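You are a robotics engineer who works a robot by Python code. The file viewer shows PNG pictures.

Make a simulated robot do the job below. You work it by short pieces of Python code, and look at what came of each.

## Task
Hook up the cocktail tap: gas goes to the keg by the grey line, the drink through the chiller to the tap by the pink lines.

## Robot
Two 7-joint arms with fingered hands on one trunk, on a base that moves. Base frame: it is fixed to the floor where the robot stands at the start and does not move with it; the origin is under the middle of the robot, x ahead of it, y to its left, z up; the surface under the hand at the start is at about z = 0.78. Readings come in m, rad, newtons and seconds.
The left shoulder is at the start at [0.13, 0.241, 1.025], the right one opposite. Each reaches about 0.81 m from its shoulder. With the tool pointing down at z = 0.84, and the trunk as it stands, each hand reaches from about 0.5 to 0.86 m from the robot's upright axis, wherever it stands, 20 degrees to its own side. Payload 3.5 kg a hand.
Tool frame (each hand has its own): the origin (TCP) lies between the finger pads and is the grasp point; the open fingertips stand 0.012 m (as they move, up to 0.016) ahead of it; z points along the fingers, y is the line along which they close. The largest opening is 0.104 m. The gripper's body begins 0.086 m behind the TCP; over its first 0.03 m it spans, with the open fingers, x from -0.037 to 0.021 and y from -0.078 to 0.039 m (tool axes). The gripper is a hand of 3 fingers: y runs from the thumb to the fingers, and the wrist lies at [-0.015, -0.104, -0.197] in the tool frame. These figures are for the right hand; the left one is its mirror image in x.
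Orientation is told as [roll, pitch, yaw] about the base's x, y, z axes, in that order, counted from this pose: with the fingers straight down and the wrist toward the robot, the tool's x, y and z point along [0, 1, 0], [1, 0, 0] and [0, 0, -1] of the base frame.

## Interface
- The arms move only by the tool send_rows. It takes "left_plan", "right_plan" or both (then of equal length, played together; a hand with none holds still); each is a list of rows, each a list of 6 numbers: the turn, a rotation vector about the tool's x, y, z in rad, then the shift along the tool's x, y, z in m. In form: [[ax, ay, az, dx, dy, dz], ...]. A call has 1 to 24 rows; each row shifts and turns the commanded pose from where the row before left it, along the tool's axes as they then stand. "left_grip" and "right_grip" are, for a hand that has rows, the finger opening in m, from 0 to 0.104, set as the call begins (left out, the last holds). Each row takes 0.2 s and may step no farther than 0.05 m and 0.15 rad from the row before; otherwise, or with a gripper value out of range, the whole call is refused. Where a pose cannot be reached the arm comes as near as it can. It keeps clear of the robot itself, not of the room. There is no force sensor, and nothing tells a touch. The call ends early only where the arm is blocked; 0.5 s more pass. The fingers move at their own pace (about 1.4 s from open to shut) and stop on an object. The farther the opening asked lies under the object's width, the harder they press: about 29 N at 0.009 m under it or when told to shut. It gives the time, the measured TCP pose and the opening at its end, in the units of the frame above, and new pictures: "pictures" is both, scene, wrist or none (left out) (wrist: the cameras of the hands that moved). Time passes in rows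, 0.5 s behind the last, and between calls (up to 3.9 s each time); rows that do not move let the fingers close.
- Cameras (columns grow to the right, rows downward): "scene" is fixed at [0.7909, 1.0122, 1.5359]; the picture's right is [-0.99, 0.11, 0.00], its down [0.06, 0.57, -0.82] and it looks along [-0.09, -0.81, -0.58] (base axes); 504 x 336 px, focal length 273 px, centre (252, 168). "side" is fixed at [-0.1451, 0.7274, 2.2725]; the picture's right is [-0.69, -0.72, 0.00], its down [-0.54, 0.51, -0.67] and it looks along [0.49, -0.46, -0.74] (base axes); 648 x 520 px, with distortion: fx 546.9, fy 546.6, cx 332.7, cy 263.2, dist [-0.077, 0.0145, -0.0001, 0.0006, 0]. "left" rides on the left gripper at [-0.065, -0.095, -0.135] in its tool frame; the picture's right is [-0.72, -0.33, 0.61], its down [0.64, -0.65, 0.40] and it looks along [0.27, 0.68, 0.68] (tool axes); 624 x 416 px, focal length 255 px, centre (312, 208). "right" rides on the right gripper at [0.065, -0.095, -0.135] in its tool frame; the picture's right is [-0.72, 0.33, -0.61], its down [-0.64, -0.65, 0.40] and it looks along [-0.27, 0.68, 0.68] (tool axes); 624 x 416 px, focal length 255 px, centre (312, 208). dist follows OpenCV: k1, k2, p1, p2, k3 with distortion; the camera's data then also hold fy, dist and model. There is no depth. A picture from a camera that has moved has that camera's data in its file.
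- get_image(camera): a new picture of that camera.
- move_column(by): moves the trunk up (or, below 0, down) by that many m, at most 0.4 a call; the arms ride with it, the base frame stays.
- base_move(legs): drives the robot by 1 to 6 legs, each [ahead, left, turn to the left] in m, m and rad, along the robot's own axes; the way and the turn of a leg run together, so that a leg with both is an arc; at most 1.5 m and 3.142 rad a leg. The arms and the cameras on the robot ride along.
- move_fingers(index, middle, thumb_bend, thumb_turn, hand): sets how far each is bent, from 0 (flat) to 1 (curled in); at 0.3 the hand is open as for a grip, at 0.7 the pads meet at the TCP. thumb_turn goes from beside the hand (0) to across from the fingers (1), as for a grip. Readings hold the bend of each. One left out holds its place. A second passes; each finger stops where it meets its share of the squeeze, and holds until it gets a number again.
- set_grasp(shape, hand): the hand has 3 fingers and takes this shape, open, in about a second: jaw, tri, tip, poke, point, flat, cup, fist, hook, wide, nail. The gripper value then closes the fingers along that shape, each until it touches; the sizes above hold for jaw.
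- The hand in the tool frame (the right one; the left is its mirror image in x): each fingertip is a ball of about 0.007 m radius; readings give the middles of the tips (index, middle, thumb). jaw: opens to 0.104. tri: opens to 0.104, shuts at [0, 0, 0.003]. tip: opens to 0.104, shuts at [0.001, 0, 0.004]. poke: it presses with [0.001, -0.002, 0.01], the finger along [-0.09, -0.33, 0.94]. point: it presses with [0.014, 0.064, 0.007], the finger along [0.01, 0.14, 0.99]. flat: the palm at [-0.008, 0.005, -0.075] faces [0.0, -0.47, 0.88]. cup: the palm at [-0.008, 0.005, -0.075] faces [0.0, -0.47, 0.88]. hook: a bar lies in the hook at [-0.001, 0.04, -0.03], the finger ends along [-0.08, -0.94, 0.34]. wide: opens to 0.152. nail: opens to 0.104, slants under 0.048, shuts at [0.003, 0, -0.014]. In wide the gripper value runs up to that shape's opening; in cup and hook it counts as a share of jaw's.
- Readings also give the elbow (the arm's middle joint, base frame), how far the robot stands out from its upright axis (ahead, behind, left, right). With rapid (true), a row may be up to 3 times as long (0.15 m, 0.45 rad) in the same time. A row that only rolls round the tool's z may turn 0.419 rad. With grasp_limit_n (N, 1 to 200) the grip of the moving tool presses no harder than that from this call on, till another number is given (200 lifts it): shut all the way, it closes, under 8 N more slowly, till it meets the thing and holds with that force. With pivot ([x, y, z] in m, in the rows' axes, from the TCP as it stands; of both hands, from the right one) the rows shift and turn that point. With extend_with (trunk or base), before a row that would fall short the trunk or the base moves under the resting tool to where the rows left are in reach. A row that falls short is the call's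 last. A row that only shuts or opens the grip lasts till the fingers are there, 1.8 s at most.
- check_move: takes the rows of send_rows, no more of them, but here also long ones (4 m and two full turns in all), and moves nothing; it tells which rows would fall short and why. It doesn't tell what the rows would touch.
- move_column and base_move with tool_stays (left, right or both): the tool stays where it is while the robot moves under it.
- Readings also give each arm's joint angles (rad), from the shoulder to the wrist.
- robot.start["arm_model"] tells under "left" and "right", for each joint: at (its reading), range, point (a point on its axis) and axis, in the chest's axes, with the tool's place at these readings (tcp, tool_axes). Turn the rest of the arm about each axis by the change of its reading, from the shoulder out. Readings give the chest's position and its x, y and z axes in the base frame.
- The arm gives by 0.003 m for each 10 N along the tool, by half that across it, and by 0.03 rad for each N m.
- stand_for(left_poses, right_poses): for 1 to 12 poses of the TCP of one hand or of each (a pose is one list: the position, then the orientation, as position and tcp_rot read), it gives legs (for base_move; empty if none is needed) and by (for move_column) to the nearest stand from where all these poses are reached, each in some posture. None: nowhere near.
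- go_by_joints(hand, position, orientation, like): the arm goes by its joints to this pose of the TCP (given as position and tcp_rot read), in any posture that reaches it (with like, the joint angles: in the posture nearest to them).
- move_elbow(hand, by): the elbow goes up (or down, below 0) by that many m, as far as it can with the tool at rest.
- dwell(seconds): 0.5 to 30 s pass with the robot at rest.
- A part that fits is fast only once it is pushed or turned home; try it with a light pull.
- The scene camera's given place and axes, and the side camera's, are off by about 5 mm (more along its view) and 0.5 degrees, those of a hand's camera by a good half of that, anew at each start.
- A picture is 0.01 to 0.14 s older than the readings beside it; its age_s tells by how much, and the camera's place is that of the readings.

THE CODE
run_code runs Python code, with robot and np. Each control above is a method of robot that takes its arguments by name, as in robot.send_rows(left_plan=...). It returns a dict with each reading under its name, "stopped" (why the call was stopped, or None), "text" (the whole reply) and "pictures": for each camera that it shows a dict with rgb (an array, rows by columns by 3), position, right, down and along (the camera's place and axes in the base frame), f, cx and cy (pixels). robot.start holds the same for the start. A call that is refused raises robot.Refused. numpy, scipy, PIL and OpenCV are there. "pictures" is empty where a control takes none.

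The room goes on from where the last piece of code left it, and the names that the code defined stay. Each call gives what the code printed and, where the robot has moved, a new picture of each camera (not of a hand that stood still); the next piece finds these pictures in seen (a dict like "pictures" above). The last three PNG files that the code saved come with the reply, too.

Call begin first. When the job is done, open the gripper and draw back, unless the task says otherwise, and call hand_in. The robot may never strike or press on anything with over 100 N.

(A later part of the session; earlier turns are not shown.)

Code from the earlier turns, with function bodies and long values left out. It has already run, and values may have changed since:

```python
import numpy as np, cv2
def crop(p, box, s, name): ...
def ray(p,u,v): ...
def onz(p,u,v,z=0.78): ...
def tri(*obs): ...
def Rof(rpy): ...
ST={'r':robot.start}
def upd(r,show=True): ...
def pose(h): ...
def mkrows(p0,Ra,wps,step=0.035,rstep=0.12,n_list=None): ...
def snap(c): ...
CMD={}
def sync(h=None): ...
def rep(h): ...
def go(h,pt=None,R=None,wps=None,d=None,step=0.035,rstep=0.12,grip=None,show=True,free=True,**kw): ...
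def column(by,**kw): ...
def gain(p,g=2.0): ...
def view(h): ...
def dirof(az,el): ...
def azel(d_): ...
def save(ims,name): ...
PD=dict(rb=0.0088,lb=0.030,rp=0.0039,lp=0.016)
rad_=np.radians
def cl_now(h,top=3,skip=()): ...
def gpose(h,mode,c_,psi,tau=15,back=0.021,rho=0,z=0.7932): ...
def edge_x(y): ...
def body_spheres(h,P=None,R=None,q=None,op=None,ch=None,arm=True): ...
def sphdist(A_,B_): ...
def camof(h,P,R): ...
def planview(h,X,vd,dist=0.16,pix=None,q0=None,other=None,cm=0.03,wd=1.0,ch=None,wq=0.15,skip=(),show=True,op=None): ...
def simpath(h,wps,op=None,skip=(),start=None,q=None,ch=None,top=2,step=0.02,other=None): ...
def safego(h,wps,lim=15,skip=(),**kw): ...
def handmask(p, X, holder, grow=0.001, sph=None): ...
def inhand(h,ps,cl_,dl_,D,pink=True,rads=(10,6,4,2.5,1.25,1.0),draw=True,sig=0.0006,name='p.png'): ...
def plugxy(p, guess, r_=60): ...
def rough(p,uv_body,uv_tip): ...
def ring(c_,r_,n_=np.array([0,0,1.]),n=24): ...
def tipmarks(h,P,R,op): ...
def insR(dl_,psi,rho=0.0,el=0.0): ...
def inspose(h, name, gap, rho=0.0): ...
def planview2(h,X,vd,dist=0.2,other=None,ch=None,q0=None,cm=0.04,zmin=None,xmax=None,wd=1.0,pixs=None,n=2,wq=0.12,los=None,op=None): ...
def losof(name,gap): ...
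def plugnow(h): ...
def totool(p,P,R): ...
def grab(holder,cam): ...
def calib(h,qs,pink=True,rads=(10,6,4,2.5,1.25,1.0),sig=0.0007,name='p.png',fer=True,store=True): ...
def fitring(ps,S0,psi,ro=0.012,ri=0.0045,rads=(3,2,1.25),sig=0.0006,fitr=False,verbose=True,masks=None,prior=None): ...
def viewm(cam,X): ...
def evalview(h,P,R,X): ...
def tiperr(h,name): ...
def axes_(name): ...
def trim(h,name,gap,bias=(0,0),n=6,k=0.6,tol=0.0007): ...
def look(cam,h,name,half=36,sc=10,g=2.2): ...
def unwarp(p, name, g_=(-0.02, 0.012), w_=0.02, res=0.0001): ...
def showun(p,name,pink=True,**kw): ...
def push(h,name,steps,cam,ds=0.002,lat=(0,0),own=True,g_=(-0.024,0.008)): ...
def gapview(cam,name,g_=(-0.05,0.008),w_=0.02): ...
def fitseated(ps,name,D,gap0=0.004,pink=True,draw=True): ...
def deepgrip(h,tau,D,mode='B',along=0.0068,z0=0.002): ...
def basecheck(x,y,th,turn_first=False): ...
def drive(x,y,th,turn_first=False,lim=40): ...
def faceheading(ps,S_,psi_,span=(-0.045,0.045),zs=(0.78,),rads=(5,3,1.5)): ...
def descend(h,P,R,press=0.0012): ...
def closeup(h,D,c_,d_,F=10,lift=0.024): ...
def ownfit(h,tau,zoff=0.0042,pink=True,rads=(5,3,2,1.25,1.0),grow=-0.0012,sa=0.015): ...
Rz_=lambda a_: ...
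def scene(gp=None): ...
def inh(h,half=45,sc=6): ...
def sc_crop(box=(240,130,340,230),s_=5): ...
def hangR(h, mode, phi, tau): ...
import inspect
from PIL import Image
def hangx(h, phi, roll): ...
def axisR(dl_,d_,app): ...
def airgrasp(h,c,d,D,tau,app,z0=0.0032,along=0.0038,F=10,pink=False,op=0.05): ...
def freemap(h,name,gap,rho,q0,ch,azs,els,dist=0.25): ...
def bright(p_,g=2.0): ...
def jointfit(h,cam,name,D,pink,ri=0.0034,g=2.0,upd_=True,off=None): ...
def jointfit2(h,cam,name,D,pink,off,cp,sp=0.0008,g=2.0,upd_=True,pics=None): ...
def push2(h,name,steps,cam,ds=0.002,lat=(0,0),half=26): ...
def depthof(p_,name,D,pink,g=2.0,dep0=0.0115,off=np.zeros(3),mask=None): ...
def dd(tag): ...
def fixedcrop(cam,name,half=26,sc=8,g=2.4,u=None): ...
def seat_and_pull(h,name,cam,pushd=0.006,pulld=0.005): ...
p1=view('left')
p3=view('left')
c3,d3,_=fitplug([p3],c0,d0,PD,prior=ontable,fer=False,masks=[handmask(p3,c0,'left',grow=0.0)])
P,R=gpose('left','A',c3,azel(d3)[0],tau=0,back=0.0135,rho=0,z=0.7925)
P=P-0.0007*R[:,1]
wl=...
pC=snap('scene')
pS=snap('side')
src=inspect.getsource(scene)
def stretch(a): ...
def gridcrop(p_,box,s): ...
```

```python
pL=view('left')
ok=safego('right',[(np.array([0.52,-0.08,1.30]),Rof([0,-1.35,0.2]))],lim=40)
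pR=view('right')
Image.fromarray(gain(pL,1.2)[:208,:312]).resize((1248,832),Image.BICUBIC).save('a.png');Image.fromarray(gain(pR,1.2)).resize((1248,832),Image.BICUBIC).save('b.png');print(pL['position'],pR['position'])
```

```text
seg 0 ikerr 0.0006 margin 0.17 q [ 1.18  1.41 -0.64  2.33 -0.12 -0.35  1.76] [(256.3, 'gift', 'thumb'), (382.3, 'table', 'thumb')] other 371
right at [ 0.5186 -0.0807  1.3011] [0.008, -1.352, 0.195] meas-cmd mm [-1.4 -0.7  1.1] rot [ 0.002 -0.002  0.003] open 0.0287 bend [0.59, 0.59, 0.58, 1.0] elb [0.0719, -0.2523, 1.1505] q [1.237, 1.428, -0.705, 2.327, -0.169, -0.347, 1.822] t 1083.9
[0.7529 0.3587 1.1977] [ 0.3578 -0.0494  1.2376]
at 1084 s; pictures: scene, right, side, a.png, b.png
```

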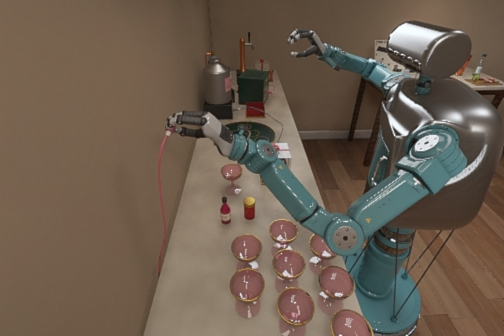

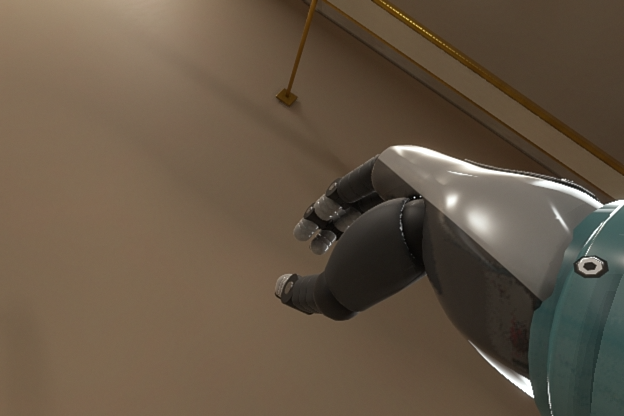

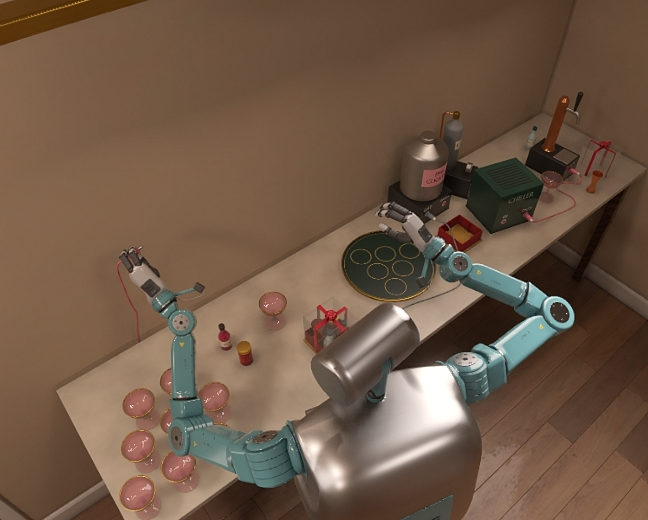

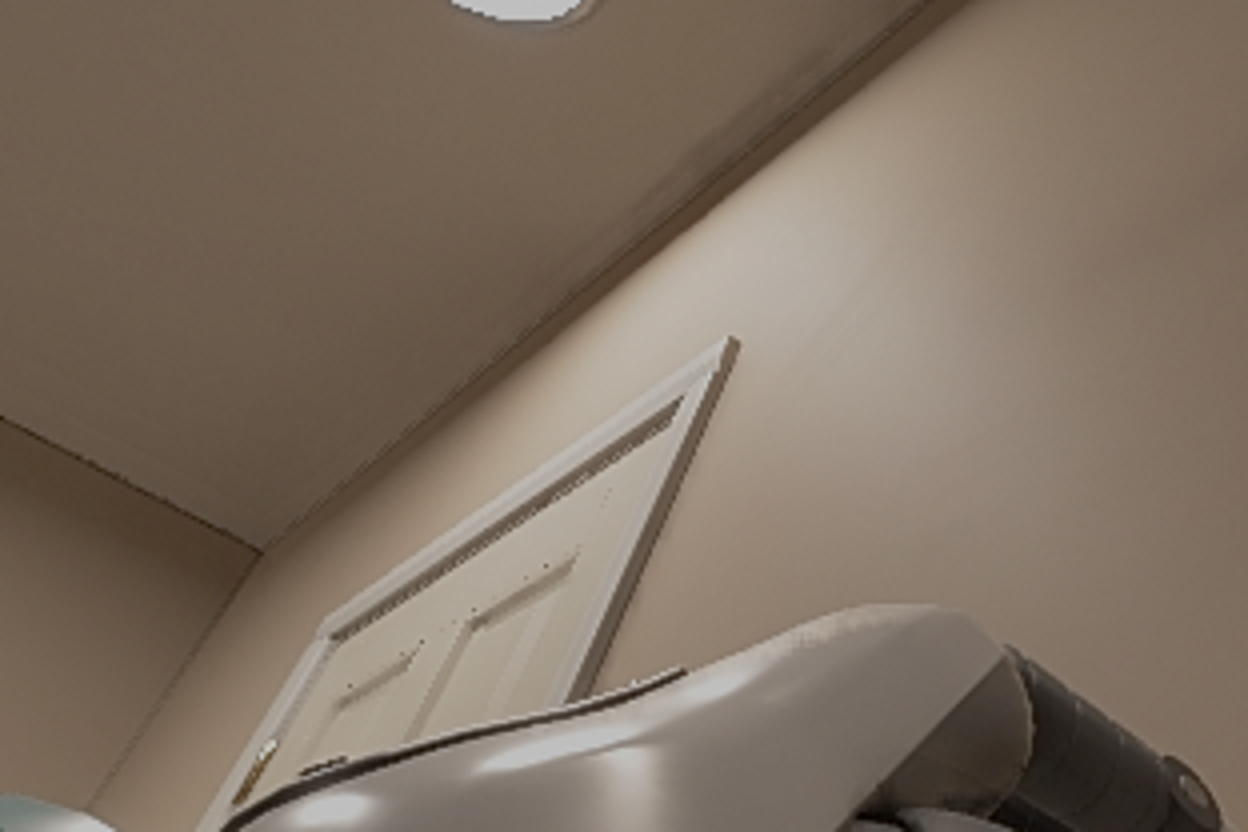

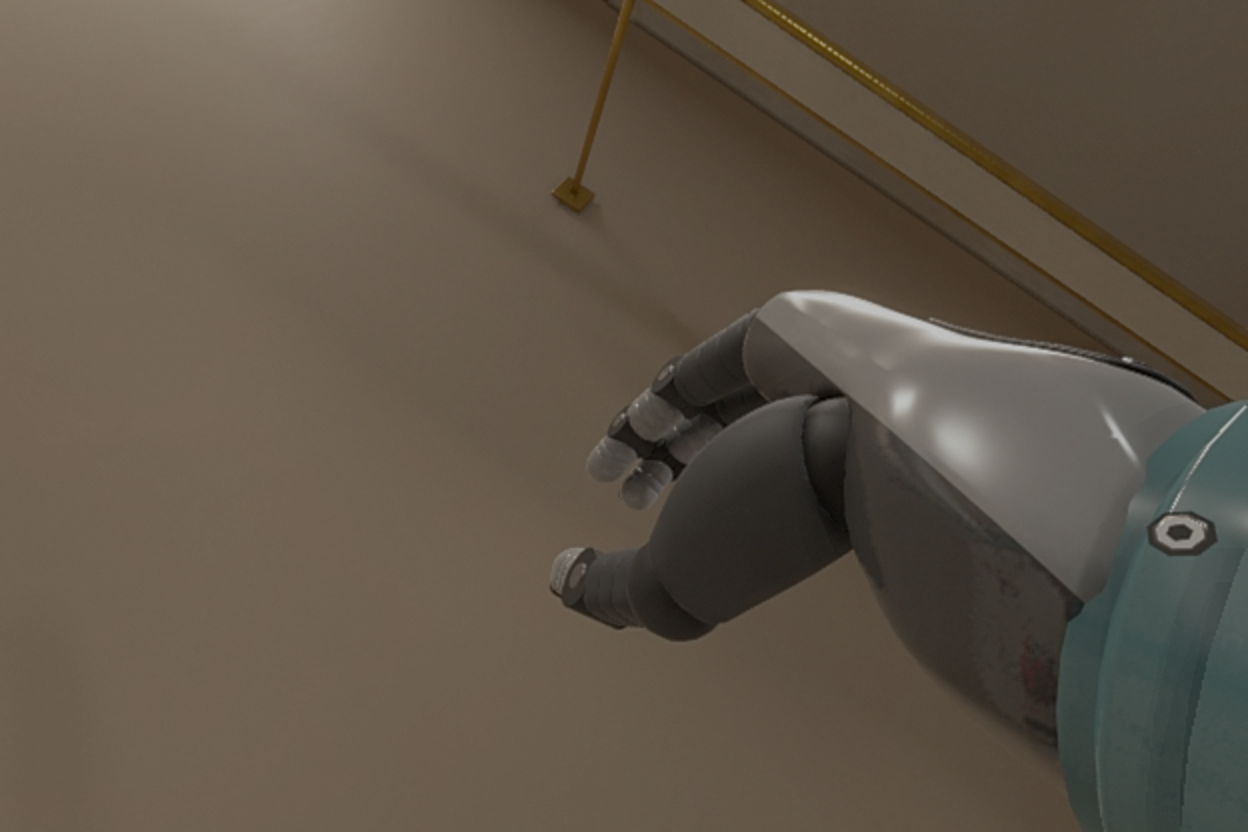

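```python
def plane_of(p_,a,b):
    o,d1=ray(p_,*a);_,d2=ray(p_,*b);n_=np.cross(d1,d2);return o,n_/np.linalg.norm(n_)
oL,nL=plane_of(pL,(65.4,137.6),(230.8,-0.4));oR,nR=plane_of(pR,(303.3,-0.3),(559.8,177.3))
for n_ in(nL,nR): t=np.cross(n_,[0,0,1.]);print('heading',np.degrees(np.arctan2(t[0],-t[1])))
X=np.linalg.solve(np.array([nL,nR,[0,1,0]]),np.array([nL@oL,nR@oR,0.49]));print('ceiling edge',X)
ew=dirof(rad_(-3.6),0)
def onwall(p_,u,v,X=X):
    o,d_=ray(p_,u,v);return o+d_*((X-o)@ew)/(d_@ew)
print('plate',onwall(pR,286.5,97.5))
print('table edge',onz(p1,434.5,139.5,0.78),onz(p1,519.5,48.5,0.78),onz(p3,330,127,0.78),onz(p3,432.5,9.5,0.78))
print('shelf front',tri((pR,372.5,0),(pS,60,18)),'rays',np.round(ray(pR,372.5,0)[1],2),np.round(ray(pR,623,168)[1],2))
oS,nS=plane_of(pS,(0,33),(125,0));oR2,nR2=plane_of(pR,(376,0),(623,168));print('shelf front rail',np.linalg.solve(np.array([nS,nR2,[0,1,0]]),np.array([nS@oS,nR2@oR2,0.3])))
```

```text
heading -4.57692085423062
heading -4.178770614807453
ceiling edge [1.0407 0.49   2.6054]
plate [1.0197 0.1573 1.9703]
table edge [0.9999 0.2308 0.78  ] [0.9891 0.0847 0.78  ] [1.0067 0.3131 0.78  ] [0.9961 0.1738 0.78  ]
shelf front (array([0.6855, 0.2621, 1.9741]), [0.212, 0.212]) rays [0.34 0.13 0.93] [ 0.2  -0.63  0.75]
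shelf front rail [0.6366 0.3    1.9553]
at 1084 s; pictures: none, as the robot has not moved
```

```python
print('table corner',onz(pS,57,390,0.78))
column(0.10,tool_stays='left')
upd(robot.move_elbow(hand='left',by=0.06),False);sync();rep('left');cl_now('left')
ok=safego('left',[(np.array([0.945,0.47,1.26]),CMD['left'][1])],lim=30,step=0.015)
drive(0.13,0.50,-0.347)
save([inh('left',half=60,sc=6)],'a.png');crop(snap('side'),(0,200,220,460),4,'b.png')
```

```text
table corner [1.0423 0.7788 0.78  ]
t 1090.7 stopped None base [0.1189, 0.2965, -0.347] trunk [-0.357, 0.397]
  left [0.9101, 0.4313, 1.2499] [-1.564, -1.074, 1.364] open 0.0095 elb [0.4781, 0.5676, 1.0654] q [0.771, 0.482, -0.325, 1.417, -1.363, -0.66, 2.244]
  right [0.5209, -0.08, 1.3993] [0.003, -1.35, 0.198] open 0.0287 elb [0.0943, -0.2379, 1.1969] q [0.913, 1.183, -0.386, 2.225, 0.321, -0.333, 1.164]
left at [0.9102 0.4317 1.2507] [-1.568, -1.074, 1.369] meas-cmd mm [0. 0. 0.] rot [0. 0. 0.] open 0.009 bend [0.66, 0.67, 0.65, 1.0] elb [0.4962, 0.6137, 1.125] q [0.958, 0.726, -0.794, 1.417, -1.117, -0.955, 2.384] t 1092.0
   clear [(84.7, 'wall', 'middle'), (169.6, 'glasses', 'elbow'), (249.7, 'smallbottle', 'wrist')]
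 seg 0 ikerr 0.0001 margin 0.47 q [ 1.03  0.74 -0.79  1.23 -1.18 -0.83  2.54] [(52.4, 'wall', 'middle'), (174.9, 'glasses', 'elbow')] other 371
left at [0.9437 0.4716 1.2592] [-1.565, -1.074, 1.363] meas-cmd mm [-1.3  1.6 -0.8] rot [ 0.     0.001 -0.003] open 0.0089 bend [0.66, 0.68, 0.65, 1.0] elb [0.5002, 0.6184, 1.1404] q [1.031, 0.75, -0.799, 1.241, -1.169, -0.836, 2.538] t 1093.7
base path [(54, 'wall'), (186, 'glasses'), (270, 'smallbottle')]
t 1096.1 stopped None base [0.1296, 0.4993, -0.345] trunk [-0.357, 0.397]
  left [0.9538, 0.6705, 1.2597] [-1.566, -1.075, 1.364] open 0.0091 elb [0.5139, 0.8158, 1.1403] q [1.031, 0.75, -0.799, 1.243, -1.168, -0.838, 2.534]
  right [0.5288, 0.1183, 1.3988] [0.005, -1.35, 0.193] open 0.0287 elb [0.1045, -0.0378, 1.1977] q [0.915, 1.185, -0.387, 2.225, 0.321, -0.332, 1.166]
at 1097 s; pictures: scene, right, left, side, a.png, b.png
```

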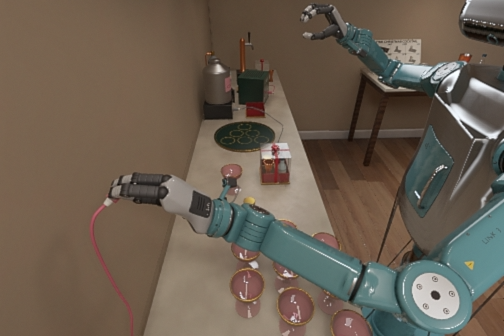

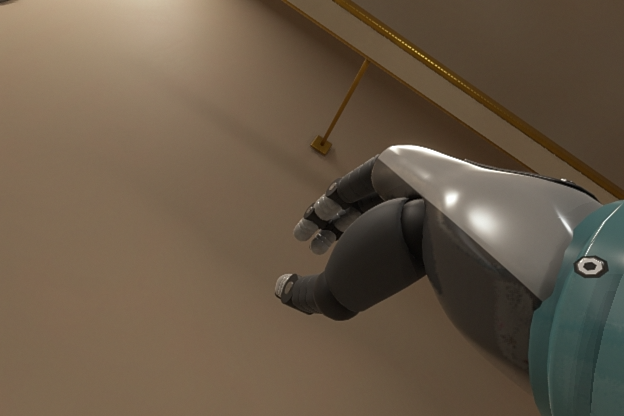

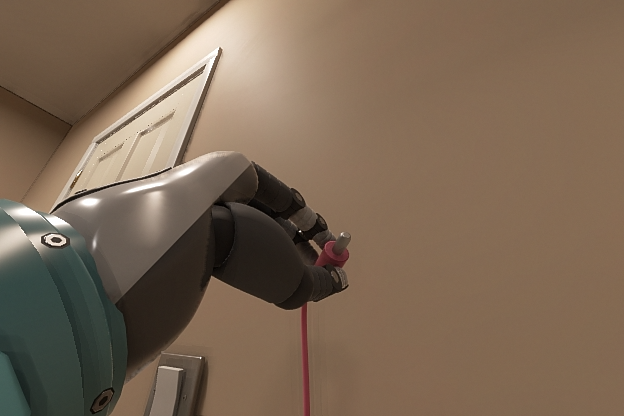

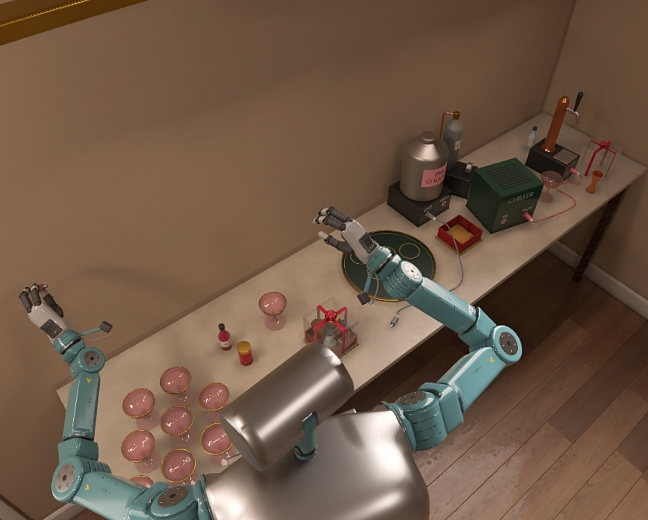

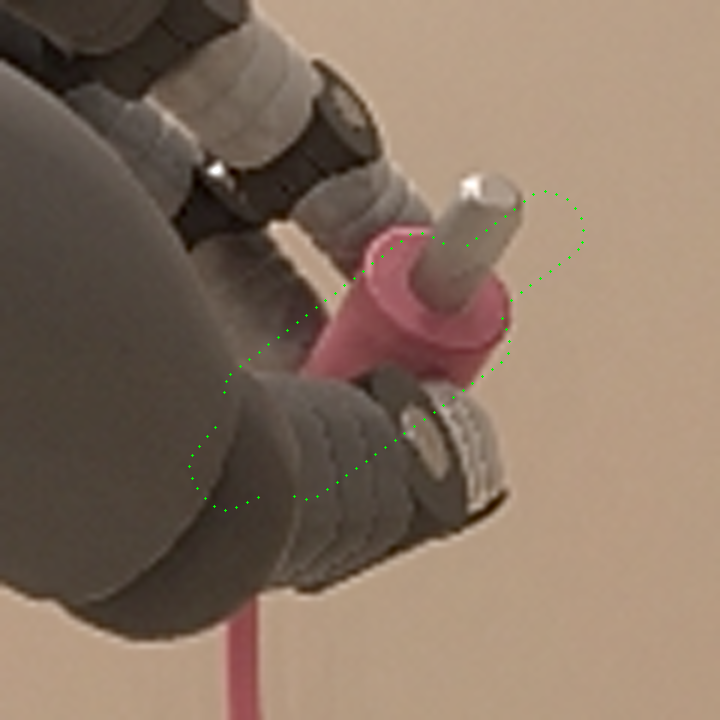

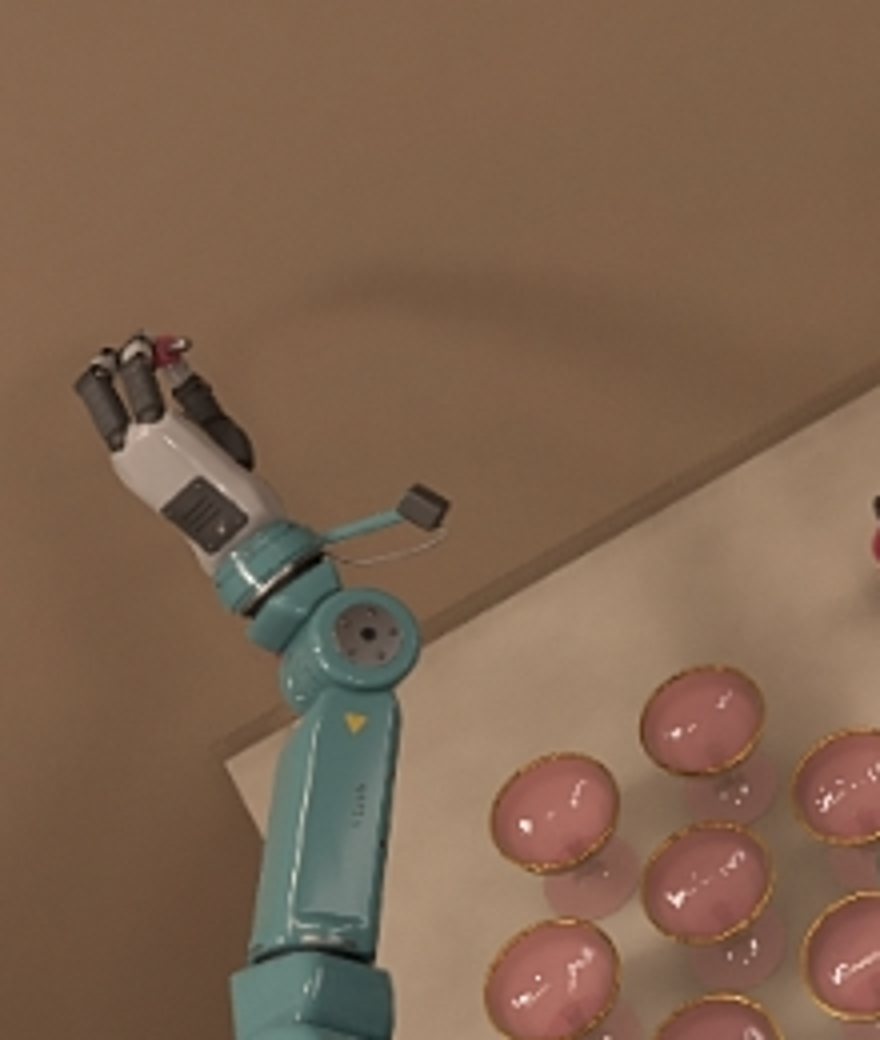

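```python
print('switch',onwall(view('left'),175,390))
drive(0.135,0.69,-0.347)
ok=safego('left',[(np.array([0.87,0.87,1.33]),CMD['left'][1])],lim=30,step=0.02)
save([inh('left',half=60,sc=6)],'a.png')
```

```text
switch [1.0675 0.9173 1.1474]
base path [(56, 'wall'), (187, 'glasses'), (292, 'table')]
t 1103.6 stopped None base [0.1426, 0.7014, -0.35] trunk [-0.357, 0.397]
  left [0.9645, 0.87, 1.259] [-1.565, -1.074, 1.365] open 0.0089 elb [0.5233, 1.0154, 1.1404] q [1.031, 0.75, -0.799, 1.243, -1.168, -0.838, 2.534]
  right [0.5397, 0.3183, 1.4001] [0.0, -1.351, 0.2] open 0.0287 elb [0.1145, 0.1566, 1.2034] q [0.915, 1.185, -0.387, 2.225, 0.321, -0.332, 1.166]
 seg 0 ikerr 0.0001 margin 0.56 q [ 0.94  0.98 -0.71  1.82 -0.8  -1.03  2.12] [(73.8, 'wall', 'middle'), (273.5, 'glasses', 'elbow')] other 371
left at [0.8705 0.868  1.3319] [-1.564, -1.073, 1.362] meas-cmd mm [ 0.5 -2.   1.9] rot [-0.001  0.001 -0.002] open 0.0086 bend [0.67, 0.68, 0.66, 1.0] elb [0.4994, 1.0787, 1.155] q [0.946, 0.969, -0.707, 1.819, -0.791, -1.03, 2.114] t 1106.0
at 1106 s; pictures: scene, right, left, side, a.png
```

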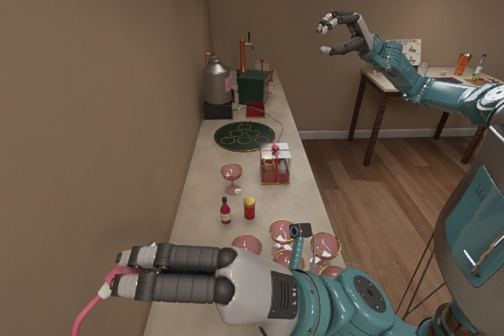

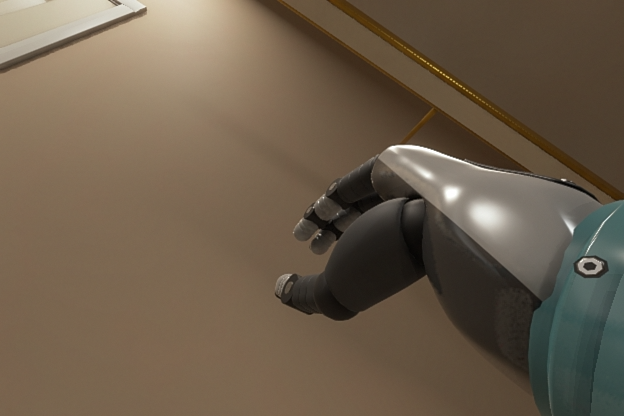

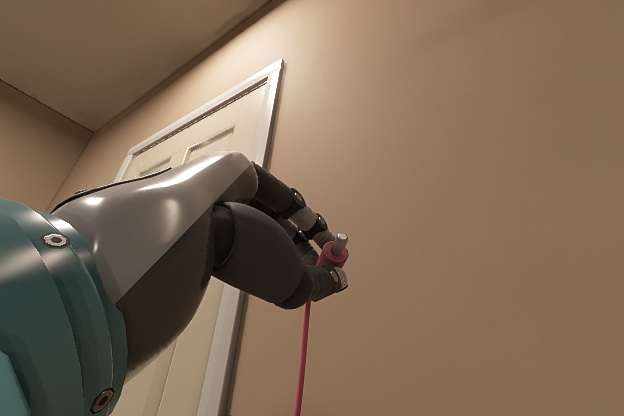

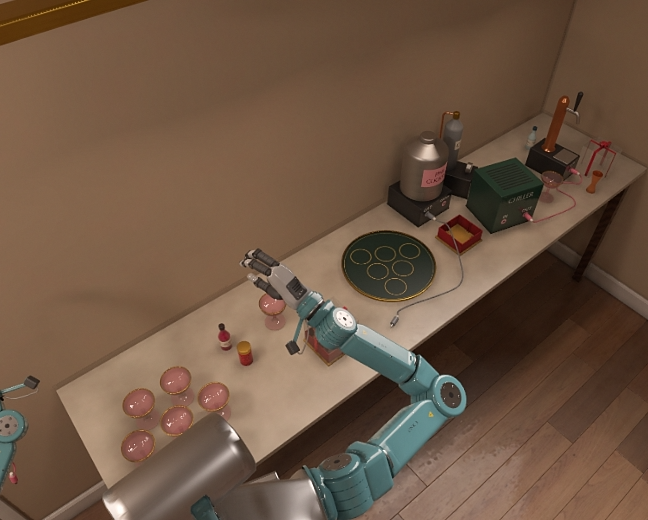

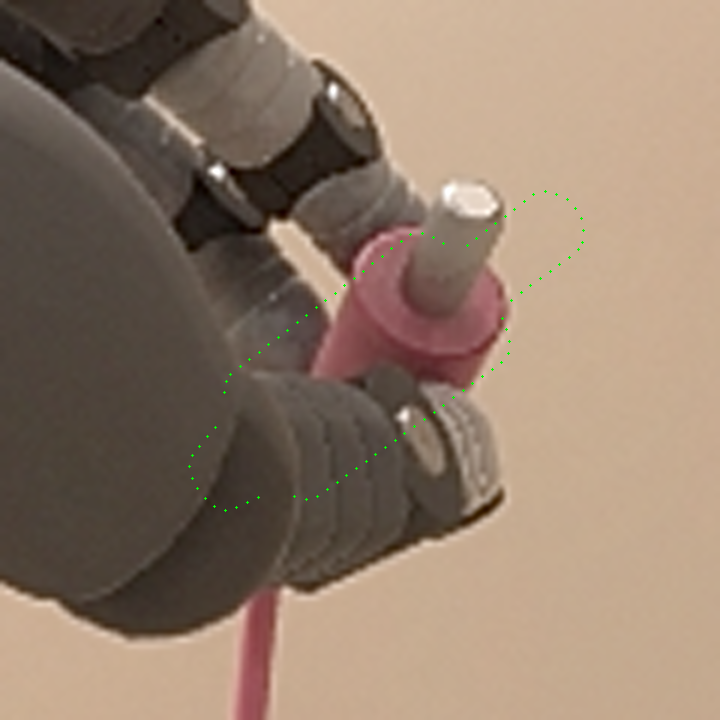

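```python
def relpose(a,l,z):
    bx,by,bh=ST['r']['robot x, y, heading'];return np.array([bx+a*np.cos(bh)-l*np.sin(bh),by+a*np.sin(bh)+l*np.cos(bh),z]),bh
Pr,bh=relpose(0.48,-0.30,1.22)
ok=safego('right',[(Pr,Rof([0,-0.5,bh+0.4]))],lim=40)
Pl,bh=relpose(0.57,0.12,1.68)
ok=safego('left',[(np.array([0.83,0.87,1.66]),hangx('left',bh,-0.6)),(Pl,hangx('left',bh-0.1,-0.6))],lim=40,step=0.025)
save([inh('left',half=60,sc=6)],'a.png')
```

```text
seg 0 ikerr 0.0002 margin 0.25 q [ 1.1   1.48 -0.67  2.21  1.31 -0.79  0.46] [(326.5, 'gift', 'thumb'), (373.0, 'glasses', 'thumb'), (445.3, 'wall', 'middle')] other 371
right at [0.4915 0.2568 1.2203] [0.004, -0.504, 0.048] meas-cmd mm [0.9 1.3 0.3] rot [ 0.004 -0.004 -0.   ] open 0.0287 bend [0.59, 0.59, 0.58, 1.0] elb [0.0514, 0.1576, 1.2549] q [1.145, 1.487, -0.719, 2.217, 1.309, -0.791, 0.464] t 1112.7
 seg 0 ikerr 0.0000 margin 0.66 q [ 1.85  0.76 -0.69  1.46  0.08 -0.95  1.36] [(154.4, 'wall', 'middle'), (325.1, 'glasses', 'elbow')] other 371
 seg 1 ikerr 0.0000 margin 0.61 q [ 2.    0.21 -0.85  1.42 -0.18 -1.34  1.49] [(196.8, 'wall', 'middle'), (397.0, 'glasses', 'upper')] other 371
left at [0.716  0.6222 1.6786] [-1.569, -0.974, 1.123] meas-cmd mm [-3.3  3.  -1.4] rot [ 0.003 -0.     0.004] open 0.0103 bend [0.66, 0.69, 0.65, 1.0] elb [0.5453, 0.8551, 1.3778] q [2.012, 0.216, -0.857, 1.433, -0.173, -1.354, 1.482] t 1121.5
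at 1122 s; pictures: scene, right, left, side, a.png
```

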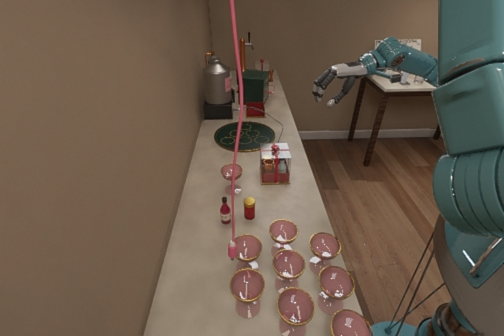

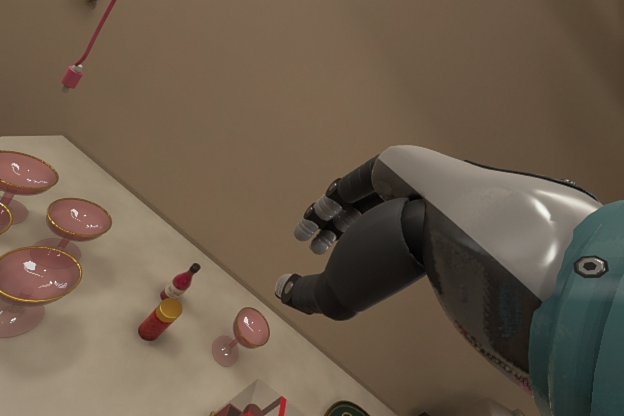

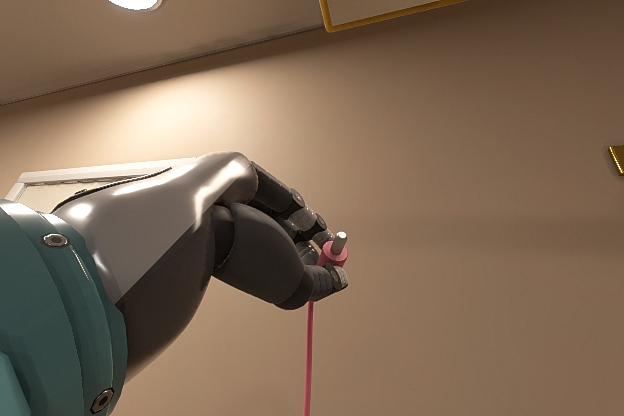

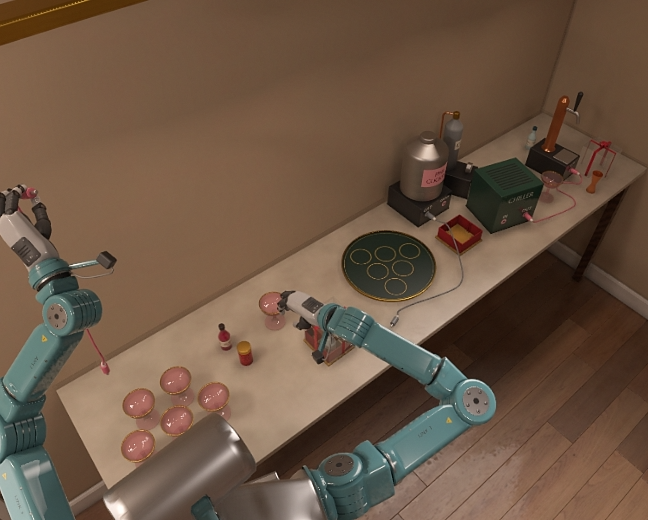

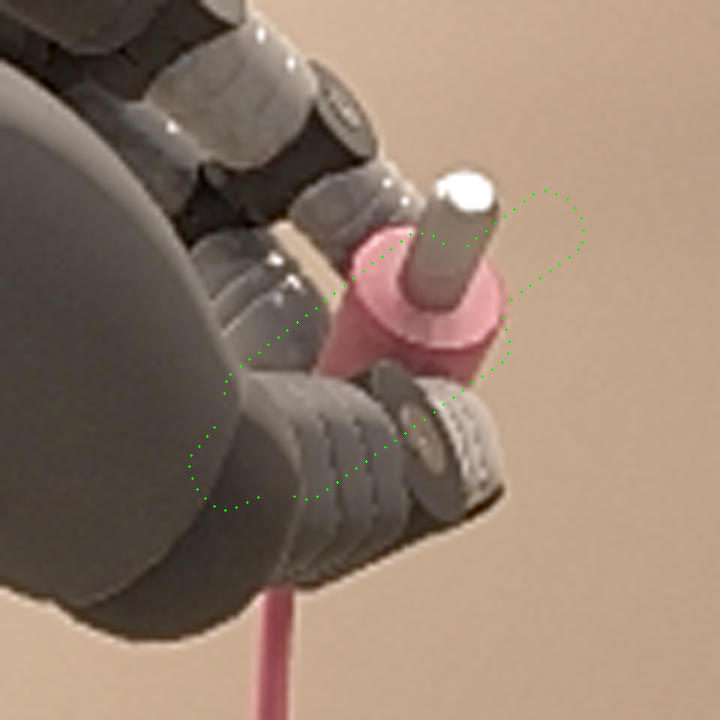

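```python
print(tri((view('right'),72,77),(snap('side'),105,368)))
if drive(-0.07,-0.10,-0.35): drive(-0.08,-0.52,0.05,turn_first=True)
upd(robot.dwell(seconds=20),False)
save([inh('left',half=60,sc=6)],'a.png')
```

```text
(array([0.799 , 0.6448, 1.056 ]), [0.0021, 0.0021])
base path [(287, 'wall'), (294, 'gift'), (372, 'glasses')]
t 1131.5 stopped None base [-0.0861, -0.0932, -0.388] trunk [-0.354, 0.4]
  left [0.4872, -0.194, 1.678] [-1.569, -0.974, 1.079] open 0.0108 elb [0.322, 0.0458, 1.3764] q [2.011, 0.216, -0.857, 1.433, -0.173, -1.353, 1.482]
  right [0.2459, -0.5494, 1.22] [0.005, -0.503, 0.007] open 0.0287 elb [-0.1979, -0.627, 1.255] q [1.152, 1.484, -0.716, 2.215, 1.312, -0.798, 0.464]
base path [(256, 'chiller'), (338, 'keg'), (387, 'redbox')]
t 1137.1 stopped None base [-0.0748, -0.5269, 0.062] trunk [-0.354, 0.4]
  left [0.4861, -0.3696, 1.679] [-1.565, -0.974, 1.53] open 0.0077 elb [0.2347, -0.229, 1.3781] q [2.011, 0.216, -0.857, 1.433, -0.173, -1.353, 1.482]
  right [0.4252, -0.7937, 1.2212] [0.004, -0.504, 0.459] open 0.0287 elb [0.0596, -1.0609, 1.2539] q [1.152, 1.484, -0.716, 2.215, 1.312, -0.798, 0.464]
at 1158 s; pictures: scene, right, left, side, a.png
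```

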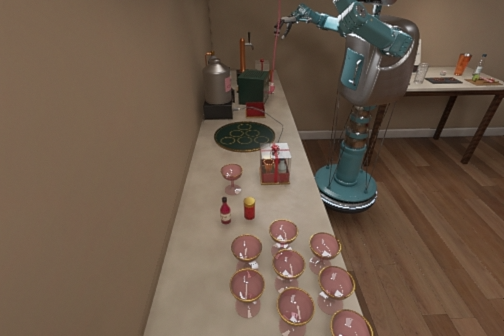

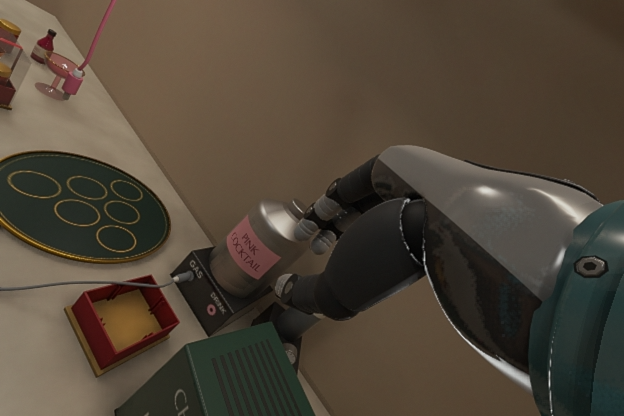

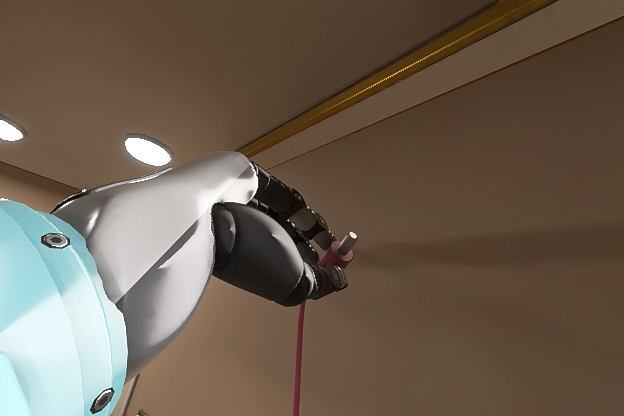

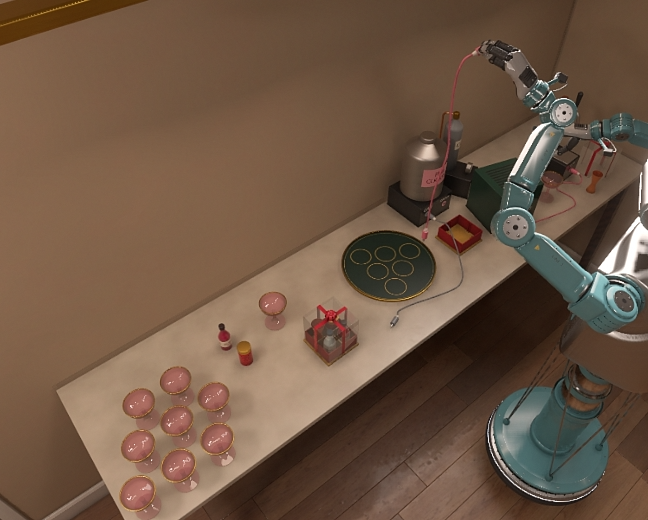

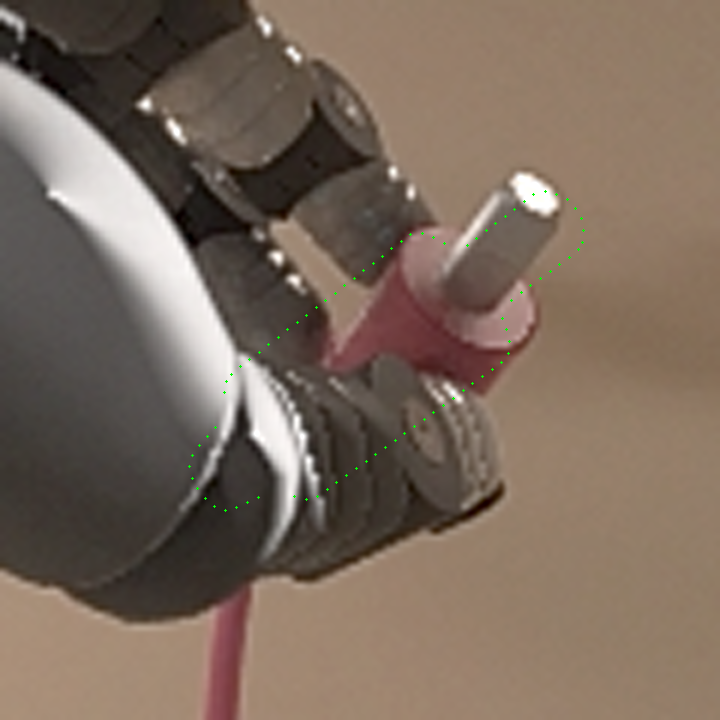

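```python
X0,e=tri((seen['right'],72,83),(seen['side'],425,234.5));print(X0,e)
upd(robot.send_rows(left_plan=[[0]*6],grasp_limit_n=5),False);print(ST['r']['left_opening'],ST['r']['left_fingertips'])
RHr=hangR('right','B',rad_(70),rad_(15))
ok=safego('right',[(np.array([0.47,-0.60,1.16]),Rof([0.3,-0.3,0.9])),(X0+[-0.02,-0.11,0.02],RHr)],lim=30,grip=0.055,step=0.045,rstep=0.145)
pR=view('right');pS=snap('side')
Image.fromarray(pR['rgb']).resize((1248,832),Image.LANCZOS).save('b.png');save([inh('left',half=60,sc=6)],'a.png');print(ST['r']['left_opening'],ST['r']['left_fingertips'])
```

```text
[ 0.5437 -0.3349  1.0522] [0.0002, 0.0002]
0.0097 [[-0.0066, 0.0123, 0.0041], [0.0105, 0.0112, 0.0035], [-0.0014, -0.0157, 0.003]]
 seg 0 ikerr 0.0001 margin 0.32 q [ 1.3   0.72 -0.89  1.63  1.65 -1.08 -0.03] [(231.2, 'chiller', 'thumb'), (271.5, 'keg', 'middle')] other 361
 seg 1 ikerr 0.0001 margin 0.41 q [ 0.56  0.01 -0.53  1.67  0.11 -0.71  1.56] [(211.9, 'chiller', 'flange'), (233.1, 'keg', 'middle'), (236.4, 'table', 'elbow')] other 300
right at [ 0.5251 -0.4453  1.0716] [1.312, -0.001, -0.348] meas-cmd mm [ 1.4 -0.4 -0.6] rot [ 0.002 -0.002  0.001] open 0.054 bend [0.49, 0.49, 0.5, 1.0] elb [0.1623, -0.7637, 1.0041] q [0.602, 0.077, -0.602, 1.66, 0.091, -0.691, 1.677] t 1168.4
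0.0087 [[-0.0059, 0.0108, 0.0043], [0.0105, 0.0112, 0.0035], [0.0013, -0.0154, 0.0038]]
at 1170 s; pictures: scene, right, side, b.png, a.png
```

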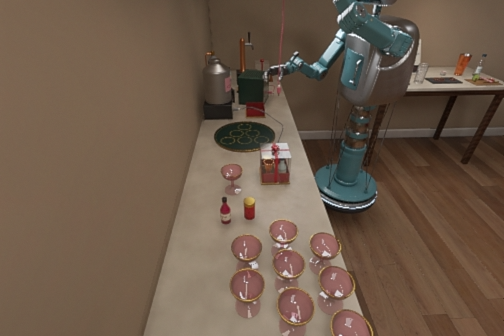

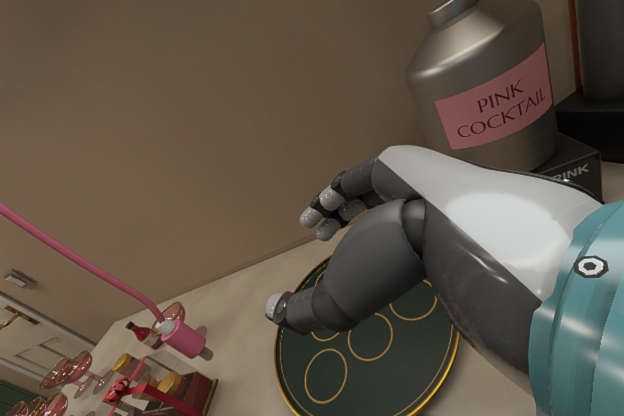

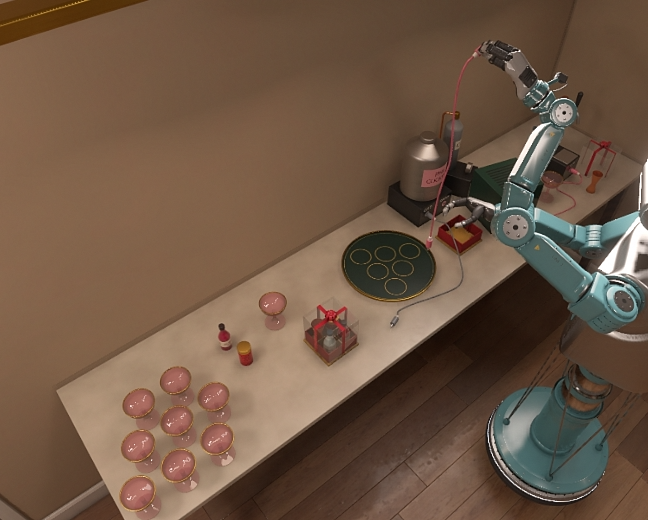

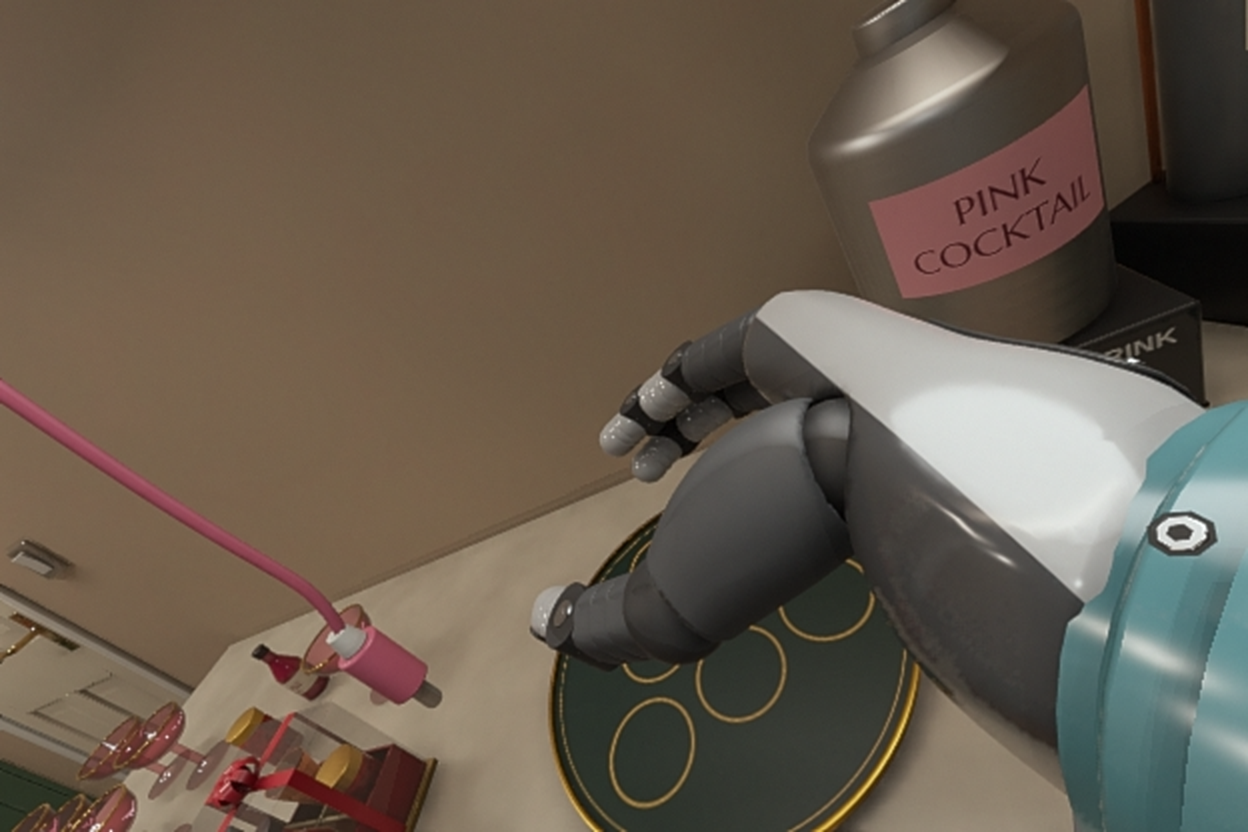

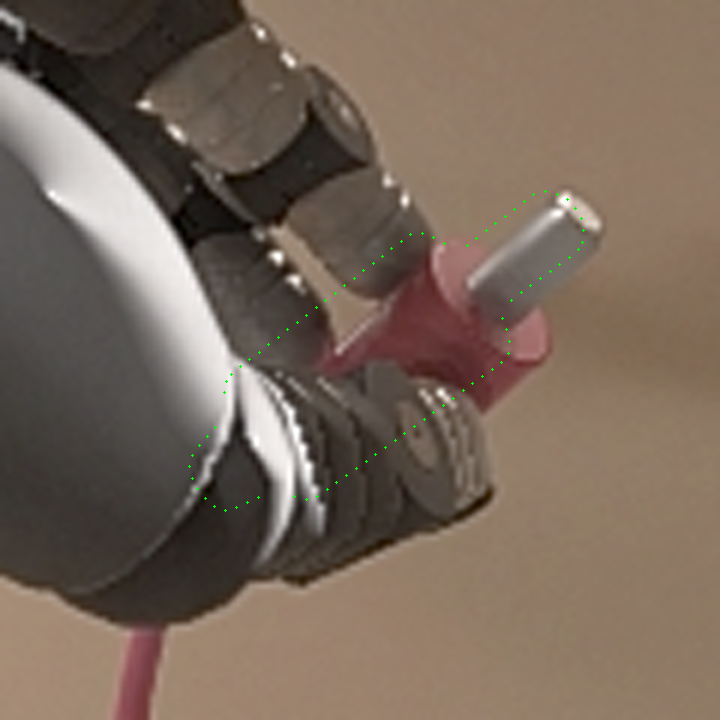

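```python
wl=[(np.array([0.58,-0.37,1.42]),hangx('left',-0.1,-0.4)),(np.array([0.51,-0.48,1.08]),Rof([0,-0.6,-0.3])),(np.array([0.455,-0.60,0.83]),Rof([0,-0.15,-0.3]))]
wr=[(np.array([0.44,-0.66,1.16]),Rof([0.5,-0.2,0.6])),(np.array([0.36,-0.90,1.17]),Rof([0,-0.3,0.4]))]
qr=simpath('right',wr);lr=simpath.low
simpath('left',wl,other=body_spheres('right',wr[-1][0],wr[-1][1],qr,0.05));ll=simpath.low
if min(lr,ll)>20:
    rl=mkrows(*CMD['left'],wl,0.045,0.14);rr=mkrows(*CMD['right'],wr,0.048,0.145);n=max(len(rl),len(rr));print(len(rl),len(rr))
    rl=list(rl)+[[0]*6]*(n-len(rl));rr=list(rr)+[[0]*6]*(n-len(rr))
    for i in range(0,n,24):
        r=upd(robot.send_rows(left_plan=rl[i:i+24],right_plan=rr[i:i+24]),False);print(r['stopped'])
        if r['stopped']: break
    sync();rep('left');rep('right')
    if not r['stopped']: go('left',np.array([0.455,-0.60,0.803]),step=0.01)
save([inh('left',half=60,sc=6)],'a.png')
```

```text
seg 0 ikerr 0.0001 margin 0.59 q [ 1.14  0.91 -0.71  1.82  1.62 -1.12  0.31] [(209.4, 'chiller', 'flange'), (228.5, 'keg', 'middle')] other 311
 seg 1 ikerr 0.0001 margin 0.32 q [ 1.02  1.93 -0.83  2.2   1.82 -0.6   0.  ] [(208.4, 'chiller', 'middle'), (278.8, 'keg', 'middle'), (340.0, 'glass1', 'thumb')] other 371
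 seg 0 ikerr 0.0000 margin 0.65 q [ 1.44  0.45 -1.08  1.68 -0.64 -1.11  1.85] [(365.4, 'wall', 'middle'), (368.9, 'gift', 'elbow')] other 371
 seg 1 ikerr 0.0000 margin 0.55 q [ 1.34  0.51 -1.44  1.88  0.14 -1.04  1.3 ] [(254.2, 'redbox', 'thumb'), (273.7, 'tray', 'thumb'), (278.0, 'keg', 'index')] other 368
 seg 2 ikerr 0.0000 margin 0.38 q [ 1.06 -0.02 -1.6   1.17  0.24 -0.94  1.25] [(37.8, 'table', 'thumb'), (45.6, 'redbox', 'middle'), (232.0, 'tray', 'thumb')] other 315
23 15
None
left at [ 0.454  -0.6021  0.8296] [0.002, -0.15, -0.301] meas-cmd mm [0. 0. 0.] rot [0. 0. 0.] open 0.0 bend [0.7, 0.71, 0.7, 1.0] elb [0.218, -0.3074, 1.0913] q [1.082, -0.028, -1.635, 1.166, 0.257, -0.935, 1.279] t 1176.2
right at [ 0.3596 -0.899   1.1719] [0.006, -0.298, 0.404] meas-cmd mm [0. 0. 0.] rot [0. 0. 0.] open 0.054 bend [0.49, 0.49, 0.5, 1.0] elb [-0.0454, -1.0613, 1.3193] q [1.063, 1.913, -0.843, 2.19, 1.808, -0.642, 0.014] t 1176.2
left at [ 0.4554 -0.5994  0.8036] [-0.001, -0.153, -0.301] meas-cmd mm [0.4 0.6 0.6] rot [-0.004 -0.002 -0.   ] open 0.0 bend [0.7, 0.71, 0.7, 1.0] elb [0.2059, -0.3161, 1.077] q [1.014, -0.049, -1.602, 1.066, 0.195, -0.862, 1.257] t 1177.2
at 1177 s; pictures: scene, right, left, side, a.png
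```

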